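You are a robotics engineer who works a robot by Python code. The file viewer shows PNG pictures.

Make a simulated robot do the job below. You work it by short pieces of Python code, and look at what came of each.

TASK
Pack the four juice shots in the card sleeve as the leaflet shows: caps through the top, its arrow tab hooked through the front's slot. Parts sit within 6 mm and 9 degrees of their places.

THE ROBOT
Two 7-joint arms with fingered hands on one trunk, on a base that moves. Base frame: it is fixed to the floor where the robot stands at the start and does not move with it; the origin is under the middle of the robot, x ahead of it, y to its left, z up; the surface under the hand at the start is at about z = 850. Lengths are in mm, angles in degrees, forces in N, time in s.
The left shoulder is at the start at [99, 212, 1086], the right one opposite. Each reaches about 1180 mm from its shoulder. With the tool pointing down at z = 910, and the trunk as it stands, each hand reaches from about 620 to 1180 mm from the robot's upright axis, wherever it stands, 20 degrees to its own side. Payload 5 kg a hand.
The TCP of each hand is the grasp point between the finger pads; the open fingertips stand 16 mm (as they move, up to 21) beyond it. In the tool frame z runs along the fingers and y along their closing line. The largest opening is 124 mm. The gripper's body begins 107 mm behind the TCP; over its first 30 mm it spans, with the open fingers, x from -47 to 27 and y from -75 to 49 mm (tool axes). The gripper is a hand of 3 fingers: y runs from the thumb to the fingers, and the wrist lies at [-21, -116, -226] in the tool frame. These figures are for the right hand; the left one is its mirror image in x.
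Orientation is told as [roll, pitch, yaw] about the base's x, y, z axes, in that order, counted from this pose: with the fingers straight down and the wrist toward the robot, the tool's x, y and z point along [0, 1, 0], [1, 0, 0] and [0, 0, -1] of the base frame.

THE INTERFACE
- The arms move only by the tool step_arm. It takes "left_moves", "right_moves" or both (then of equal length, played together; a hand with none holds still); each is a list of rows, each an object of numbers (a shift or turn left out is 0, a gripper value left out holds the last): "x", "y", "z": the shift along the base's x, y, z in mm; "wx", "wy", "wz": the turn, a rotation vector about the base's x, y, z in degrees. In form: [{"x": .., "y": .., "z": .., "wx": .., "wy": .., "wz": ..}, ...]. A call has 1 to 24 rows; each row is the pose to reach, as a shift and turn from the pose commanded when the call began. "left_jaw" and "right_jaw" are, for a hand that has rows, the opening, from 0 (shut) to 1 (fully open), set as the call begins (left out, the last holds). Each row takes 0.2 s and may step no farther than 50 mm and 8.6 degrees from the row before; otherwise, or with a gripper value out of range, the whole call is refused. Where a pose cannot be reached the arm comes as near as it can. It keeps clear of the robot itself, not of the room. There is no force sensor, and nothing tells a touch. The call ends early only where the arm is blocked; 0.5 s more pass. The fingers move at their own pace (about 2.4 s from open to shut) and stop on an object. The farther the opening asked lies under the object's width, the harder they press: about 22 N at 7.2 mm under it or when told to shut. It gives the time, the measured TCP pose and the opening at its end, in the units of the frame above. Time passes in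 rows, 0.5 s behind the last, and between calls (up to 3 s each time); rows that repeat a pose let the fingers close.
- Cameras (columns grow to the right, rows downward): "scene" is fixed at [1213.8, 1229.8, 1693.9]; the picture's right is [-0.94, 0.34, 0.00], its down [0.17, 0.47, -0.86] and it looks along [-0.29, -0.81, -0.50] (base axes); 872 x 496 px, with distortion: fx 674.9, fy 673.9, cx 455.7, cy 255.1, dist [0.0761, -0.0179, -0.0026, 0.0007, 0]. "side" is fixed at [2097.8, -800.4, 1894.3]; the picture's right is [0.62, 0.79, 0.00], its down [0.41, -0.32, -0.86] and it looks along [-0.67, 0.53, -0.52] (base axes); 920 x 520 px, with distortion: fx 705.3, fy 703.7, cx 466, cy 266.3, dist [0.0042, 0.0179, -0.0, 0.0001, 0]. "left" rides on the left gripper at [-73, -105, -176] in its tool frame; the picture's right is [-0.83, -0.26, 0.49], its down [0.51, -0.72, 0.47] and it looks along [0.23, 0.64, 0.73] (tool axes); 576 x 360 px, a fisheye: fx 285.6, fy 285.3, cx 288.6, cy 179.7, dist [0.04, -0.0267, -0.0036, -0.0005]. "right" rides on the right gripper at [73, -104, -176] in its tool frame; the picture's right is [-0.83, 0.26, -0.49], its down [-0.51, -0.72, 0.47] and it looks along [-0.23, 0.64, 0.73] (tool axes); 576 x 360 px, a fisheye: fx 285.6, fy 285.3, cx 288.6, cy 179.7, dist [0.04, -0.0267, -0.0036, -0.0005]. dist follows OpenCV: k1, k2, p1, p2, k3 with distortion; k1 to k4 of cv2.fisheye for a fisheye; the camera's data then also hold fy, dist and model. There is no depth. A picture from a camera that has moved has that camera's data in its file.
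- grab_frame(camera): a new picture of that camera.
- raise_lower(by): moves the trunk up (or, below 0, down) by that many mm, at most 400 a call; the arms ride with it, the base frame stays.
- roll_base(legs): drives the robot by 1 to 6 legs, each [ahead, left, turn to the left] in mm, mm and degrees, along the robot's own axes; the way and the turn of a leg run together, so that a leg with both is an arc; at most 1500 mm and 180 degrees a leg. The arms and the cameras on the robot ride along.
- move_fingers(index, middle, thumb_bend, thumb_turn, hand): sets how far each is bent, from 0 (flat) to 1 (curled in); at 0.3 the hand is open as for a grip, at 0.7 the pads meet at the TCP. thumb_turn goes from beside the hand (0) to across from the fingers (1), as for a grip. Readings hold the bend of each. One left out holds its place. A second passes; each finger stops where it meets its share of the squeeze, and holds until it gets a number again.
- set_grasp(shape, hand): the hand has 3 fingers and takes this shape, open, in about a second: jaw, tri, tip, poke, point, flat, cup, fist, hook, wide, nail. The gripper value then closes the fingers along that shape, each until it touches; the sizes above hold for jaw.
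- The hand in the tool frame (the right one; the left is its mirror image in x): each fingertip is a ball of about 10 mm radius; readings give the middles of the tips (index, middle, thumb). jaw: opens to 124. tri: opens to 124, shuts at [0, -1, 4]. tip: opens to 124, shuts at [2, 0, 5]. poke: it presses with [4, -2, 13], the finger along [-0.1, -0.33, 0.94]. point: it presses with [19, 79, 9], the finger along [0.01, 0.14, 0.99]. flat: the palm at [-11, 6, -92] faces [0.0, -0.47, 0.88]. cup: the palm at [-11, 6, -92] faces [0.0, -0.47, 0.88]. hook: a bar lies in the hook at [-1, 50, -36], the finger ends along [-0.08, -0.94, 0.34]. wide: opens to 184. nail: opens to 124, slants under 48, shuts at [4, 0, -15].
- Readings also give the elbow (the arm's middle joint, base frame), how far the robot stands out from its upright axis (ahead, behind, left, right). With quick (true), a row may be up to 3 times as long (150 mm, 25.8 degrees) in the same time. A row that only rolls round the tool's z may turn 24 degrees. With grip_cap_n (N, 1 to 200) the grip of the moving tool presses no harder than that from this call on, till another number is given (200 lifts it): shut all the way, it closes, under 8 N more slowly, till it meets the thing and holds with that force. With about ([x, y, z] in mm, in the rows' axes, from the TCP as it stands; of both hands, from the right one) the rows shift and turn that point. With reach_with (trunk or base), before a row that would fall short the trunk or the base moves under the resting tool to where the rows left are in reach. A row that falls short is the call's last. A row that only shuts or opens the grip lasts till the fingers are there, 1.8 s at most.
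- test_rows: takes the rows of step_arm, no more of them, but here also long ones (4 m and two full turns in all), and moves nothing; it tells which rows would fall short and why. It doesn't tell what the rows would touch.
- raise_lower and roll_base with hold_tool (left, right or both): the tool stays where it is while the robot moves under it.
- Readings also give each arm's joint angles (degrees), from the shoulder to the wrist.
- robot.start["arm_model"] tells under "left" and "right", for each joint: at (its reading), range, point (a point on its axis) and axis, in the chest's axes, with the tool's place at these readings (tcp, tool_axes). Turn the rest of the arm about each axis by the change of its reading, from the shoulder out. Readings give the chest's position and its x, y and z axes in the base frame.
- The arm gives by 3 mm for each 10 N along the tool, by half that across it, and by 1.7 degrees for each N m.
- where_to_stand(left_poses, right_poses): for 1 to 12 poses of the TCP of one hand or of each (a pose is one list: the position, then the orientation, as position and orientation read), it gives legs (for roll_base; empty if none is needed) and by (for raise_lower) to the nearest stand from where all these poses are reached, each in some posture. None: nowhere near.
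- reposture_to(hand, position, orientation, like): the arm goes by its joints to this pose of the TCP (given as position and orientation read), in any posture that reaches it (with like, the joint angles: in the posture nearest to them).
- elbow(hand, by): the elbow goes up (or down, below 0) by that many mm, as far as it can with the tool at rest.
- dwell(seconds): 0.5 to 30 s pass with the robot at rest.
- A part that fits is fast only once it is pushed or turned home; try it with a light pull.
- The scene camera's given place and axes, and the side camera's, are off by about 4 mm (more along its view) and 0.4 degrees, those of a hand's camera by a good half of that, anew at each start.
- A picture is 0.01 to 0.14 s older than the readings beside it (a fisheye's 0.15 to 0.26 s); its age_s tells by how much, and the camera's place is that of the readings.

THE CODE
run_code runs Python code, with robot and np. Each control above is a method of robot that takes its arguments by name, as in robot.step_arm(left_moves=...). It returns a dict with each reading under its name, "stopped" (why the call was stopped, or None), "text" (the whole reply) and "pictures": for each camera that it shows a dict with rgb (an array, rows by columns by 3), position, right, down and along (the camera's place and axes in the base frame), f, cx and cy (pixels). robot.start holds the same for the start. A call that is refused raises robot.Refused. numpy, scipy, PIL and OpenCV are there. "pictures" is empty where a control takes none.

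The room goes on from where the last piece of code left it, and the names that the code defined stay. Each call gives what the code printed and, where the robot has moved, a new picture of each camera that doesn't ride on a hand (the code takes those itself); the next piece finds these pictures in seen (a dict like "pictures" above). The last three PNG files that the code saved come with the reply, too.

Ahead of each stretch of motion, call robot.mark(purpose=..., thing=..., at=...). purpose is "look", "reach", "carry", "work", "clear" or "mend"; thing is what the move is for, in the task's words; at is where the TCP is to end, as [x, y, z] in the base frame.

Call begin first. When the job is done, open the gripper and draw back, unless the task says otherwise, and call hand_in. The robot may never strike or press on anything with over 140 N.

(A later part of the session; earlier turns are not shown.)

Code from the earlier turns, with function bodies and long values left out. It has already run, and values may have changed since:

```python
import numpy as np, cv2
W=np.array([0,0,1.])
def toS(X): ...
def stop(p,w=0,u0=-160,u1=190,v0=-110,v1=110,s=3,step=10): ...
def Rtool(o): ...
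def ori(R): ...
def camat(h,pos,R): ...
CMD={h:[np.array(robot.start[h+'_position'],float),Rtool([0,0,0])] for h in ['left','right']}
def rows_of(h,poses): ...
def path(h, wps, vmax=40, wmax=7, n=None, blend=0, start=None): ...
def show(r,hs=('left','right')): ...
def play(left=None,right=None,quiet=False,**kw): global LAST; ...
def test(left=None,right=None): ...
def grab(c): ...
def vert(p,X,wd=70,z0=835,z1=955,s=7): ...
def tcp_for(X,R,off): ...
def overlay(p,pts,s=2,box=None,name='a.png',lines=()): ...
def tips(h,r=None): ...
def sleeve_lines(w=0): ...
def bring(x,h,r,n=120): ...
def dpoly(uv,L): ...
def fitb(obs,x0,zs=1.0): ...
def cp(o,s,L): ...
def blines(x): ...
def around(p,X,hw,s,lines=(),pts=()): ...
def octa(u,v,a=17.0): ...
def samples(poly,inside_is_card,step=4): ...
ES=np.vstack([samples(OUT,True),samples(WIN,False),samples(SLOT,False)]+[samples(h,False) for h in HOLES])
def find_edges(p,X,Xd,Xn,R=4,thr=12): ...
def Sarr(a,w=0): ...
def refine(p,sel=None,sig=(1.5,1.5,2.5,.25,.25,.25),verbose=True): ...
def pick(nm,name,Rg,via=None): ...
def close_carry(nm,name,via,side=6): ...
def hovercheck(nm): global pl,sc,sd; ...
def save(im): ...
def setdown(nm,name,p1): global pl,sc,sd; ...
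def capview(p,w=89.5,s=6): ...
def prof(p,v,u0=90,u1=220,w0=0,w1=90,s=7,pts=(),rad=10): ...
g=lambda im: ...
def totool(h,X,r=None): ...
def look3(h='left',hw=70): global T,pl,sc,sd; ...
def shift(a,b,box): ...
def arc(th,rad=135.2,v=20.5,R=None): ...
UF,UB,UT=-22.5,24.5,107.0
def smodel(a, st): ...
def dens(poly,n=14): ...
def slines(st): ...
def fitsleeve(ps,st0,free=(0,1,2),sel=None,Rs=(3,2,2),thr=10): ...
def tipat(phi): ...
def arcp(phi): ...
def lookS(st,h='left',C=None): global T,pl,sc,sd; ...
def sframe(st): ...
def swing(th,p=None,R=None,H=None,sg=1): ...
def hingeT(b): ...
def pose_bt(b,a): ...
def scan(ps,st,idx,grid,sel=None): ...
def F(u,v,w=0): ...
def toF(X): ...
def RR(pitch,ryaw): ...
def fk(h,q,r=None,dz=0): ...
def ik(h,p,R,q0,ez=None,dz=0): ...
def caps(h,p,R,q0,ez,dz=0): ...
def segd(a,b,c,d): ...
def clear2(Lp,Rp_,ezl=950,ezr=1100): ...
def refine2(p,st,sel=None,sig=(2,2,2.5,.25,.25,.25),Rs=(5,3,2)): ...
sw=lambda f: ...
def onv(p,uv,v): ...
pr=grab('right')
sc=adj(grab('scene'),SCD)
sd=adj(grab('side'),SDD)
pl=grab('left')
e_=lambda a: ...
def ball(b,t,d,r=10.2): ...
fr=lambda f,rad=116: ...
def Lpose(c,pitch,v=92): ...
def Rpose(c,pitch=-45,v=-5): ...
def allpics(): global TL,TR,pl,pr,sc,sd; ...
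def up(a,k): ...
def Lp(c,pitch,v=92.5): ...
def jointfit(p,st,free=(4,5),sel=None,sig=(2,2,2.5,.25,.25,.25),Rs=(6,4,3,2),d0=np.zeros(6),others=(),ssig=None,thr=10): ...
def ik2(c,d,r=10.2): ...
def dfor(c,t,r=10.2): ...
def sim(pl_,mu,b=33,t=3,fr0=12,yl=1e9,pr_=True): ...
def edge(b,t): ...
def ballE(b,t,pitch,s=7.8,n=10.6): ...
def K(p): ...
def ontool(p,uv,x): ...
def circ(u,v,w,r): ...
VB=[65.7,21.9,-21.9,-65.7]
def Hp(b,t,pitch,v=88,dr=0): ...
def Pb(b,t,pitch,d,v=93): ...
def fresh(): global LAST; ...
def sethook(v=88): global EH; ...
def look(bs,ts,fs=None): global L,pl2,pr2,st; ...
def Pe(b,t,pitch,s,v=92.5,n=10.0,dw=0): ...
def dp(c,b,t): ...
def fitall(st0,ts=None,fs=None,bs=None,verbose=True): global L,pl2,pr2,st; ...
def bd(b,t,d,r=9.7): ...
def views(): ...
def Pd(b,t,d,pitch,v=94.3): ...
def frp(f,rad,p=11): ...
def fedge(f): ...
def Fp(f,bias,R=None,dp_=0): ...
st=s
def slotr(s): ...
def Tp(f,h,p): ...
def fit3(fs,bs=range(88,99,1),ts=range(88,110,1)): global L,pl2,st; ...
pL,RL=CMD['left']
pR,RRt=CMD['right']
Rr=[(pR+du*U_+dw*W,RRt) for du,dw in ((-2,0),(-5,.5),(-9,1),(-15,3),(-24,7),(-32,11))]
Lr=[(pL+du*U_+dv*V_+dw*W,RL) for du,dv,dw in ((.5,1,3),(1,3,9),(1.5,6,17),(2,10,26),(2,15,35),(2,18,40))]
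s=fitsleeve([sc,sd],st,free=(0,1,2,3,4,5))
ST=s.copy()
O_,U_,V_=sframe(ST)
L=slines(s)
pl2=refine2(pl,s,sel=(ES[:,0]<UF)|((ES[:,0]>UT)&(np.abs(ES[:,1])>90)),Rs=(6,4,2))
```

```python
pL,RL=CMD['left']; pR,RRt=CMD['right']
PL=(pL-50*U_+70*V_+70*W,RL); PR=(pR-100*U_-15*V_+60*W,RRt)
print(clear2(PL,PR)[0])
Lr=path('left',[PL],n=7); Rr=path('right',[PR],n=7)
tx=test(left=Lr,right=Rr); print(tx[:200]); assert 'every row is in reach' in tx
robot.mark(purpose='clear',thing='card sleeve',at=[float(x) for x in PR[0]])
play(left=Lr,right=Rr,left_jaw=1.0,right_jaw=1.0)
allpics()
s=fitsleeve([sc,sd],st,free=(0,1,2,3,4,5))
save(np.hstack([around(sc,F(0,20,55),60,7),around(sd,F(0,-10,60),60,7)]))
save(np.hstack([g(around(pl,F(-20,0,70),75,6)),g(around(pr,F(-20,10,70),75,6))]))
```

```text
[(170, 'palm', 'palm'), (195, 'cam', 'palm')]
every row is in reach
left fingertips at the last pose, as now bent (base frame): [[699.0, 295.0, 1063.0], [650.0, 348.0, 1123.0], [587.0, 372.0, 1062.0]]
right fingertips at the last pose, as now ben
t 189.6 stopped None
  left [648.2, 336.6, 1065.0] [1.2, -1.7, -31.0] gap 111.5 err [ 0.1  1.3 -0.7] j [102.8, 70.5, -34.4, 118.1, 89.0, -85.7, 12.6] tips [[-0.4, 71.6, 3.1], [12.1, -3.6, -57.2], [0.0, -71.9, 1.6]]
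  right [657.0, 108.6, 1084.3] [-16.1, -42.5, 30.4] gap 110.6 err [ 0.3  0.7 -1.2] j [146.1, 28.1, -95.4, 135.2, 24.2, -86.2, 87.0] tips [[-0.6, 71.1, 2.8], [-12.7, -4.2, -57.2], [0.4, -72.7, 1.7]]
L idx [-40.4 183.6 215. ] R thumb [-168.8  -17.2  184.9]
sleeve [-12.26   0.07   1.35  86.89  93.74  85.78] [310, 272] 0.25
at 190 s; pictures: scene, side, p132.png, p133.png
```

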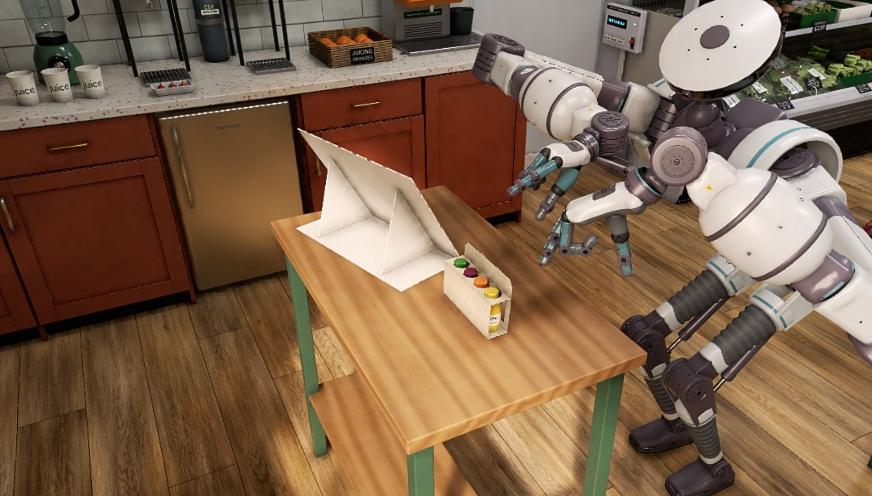

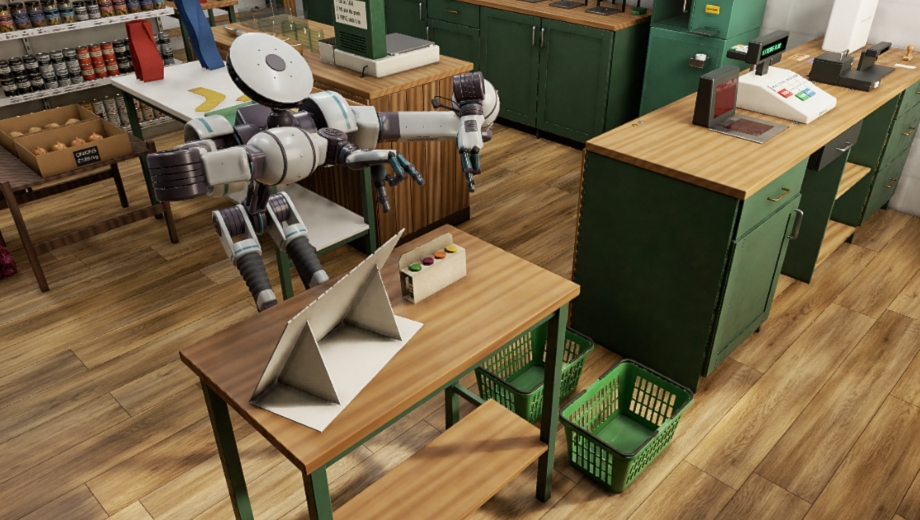

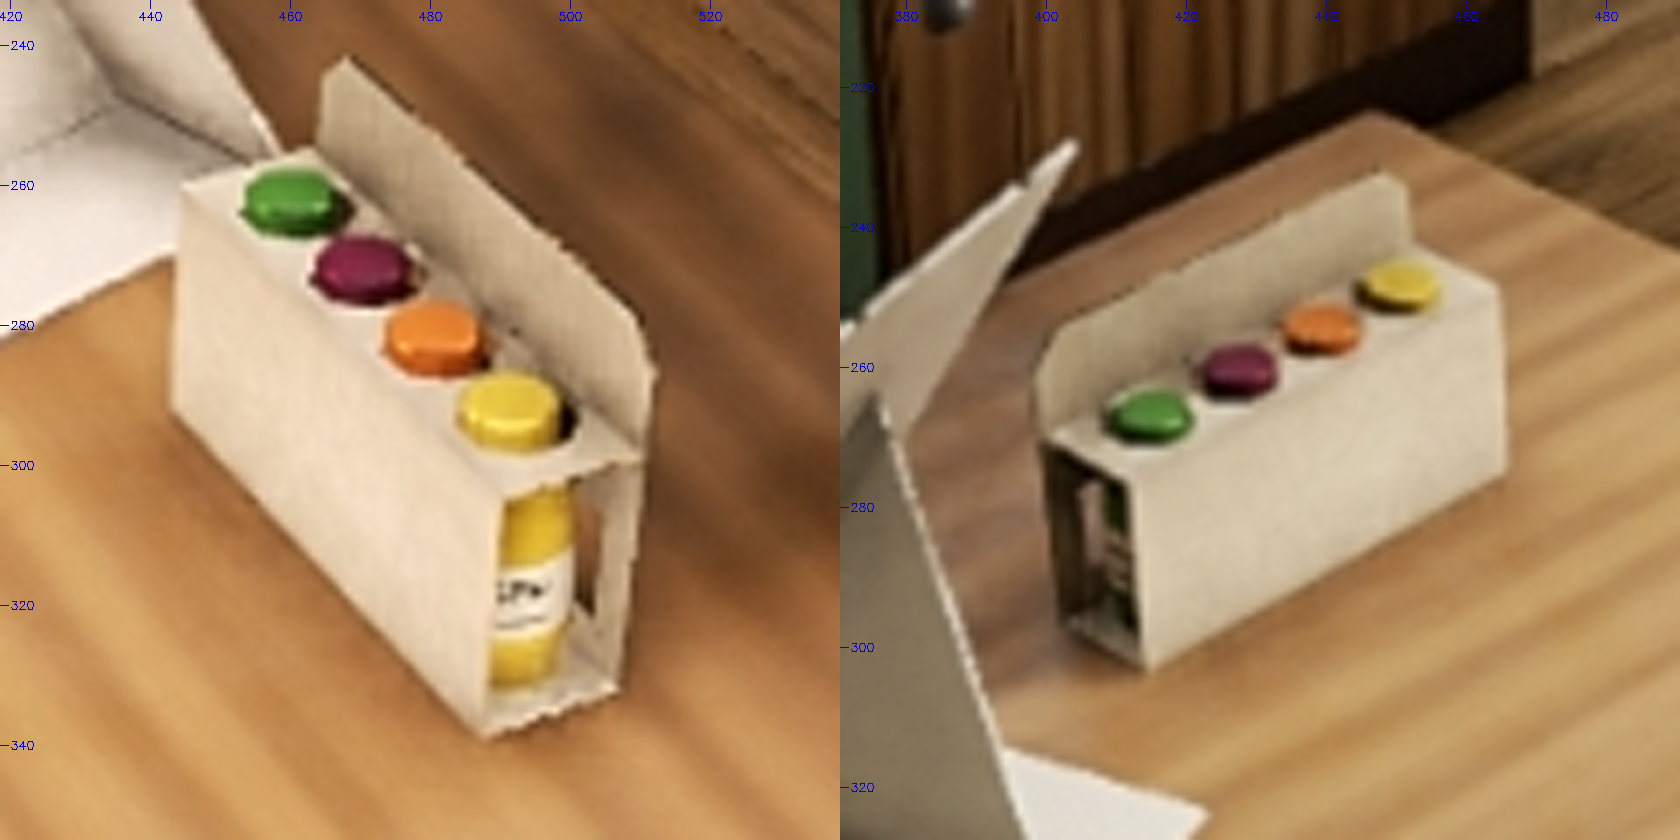

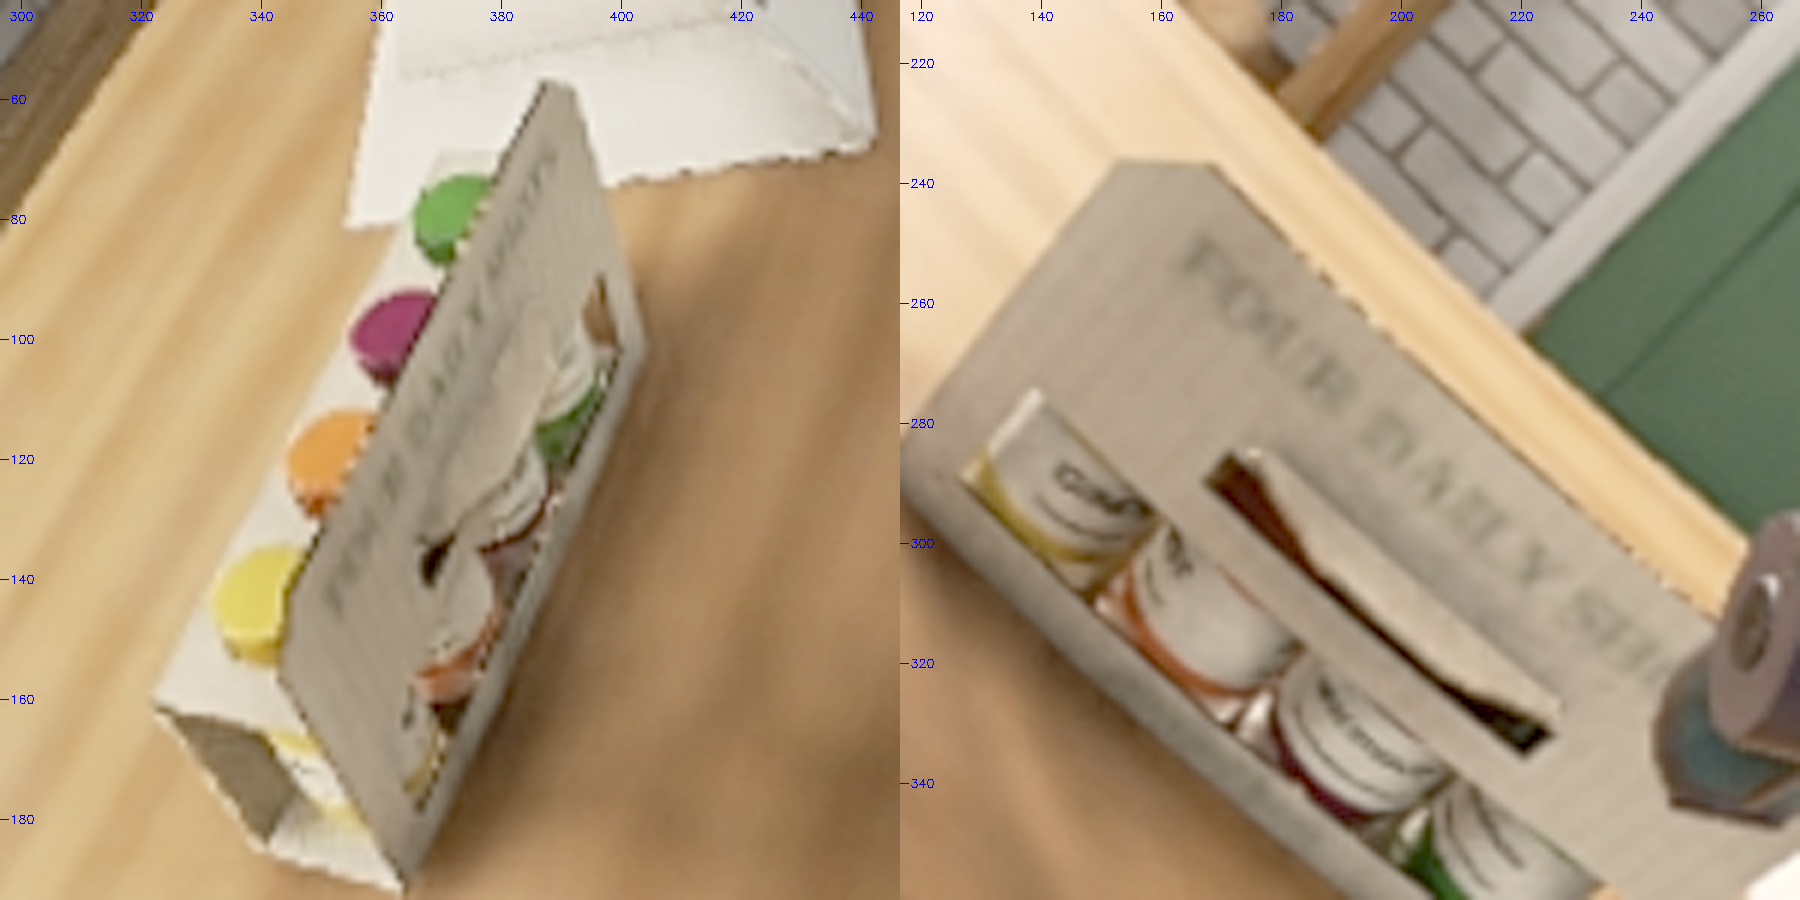

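Request:
hand_in()

```text
Handed in.
```

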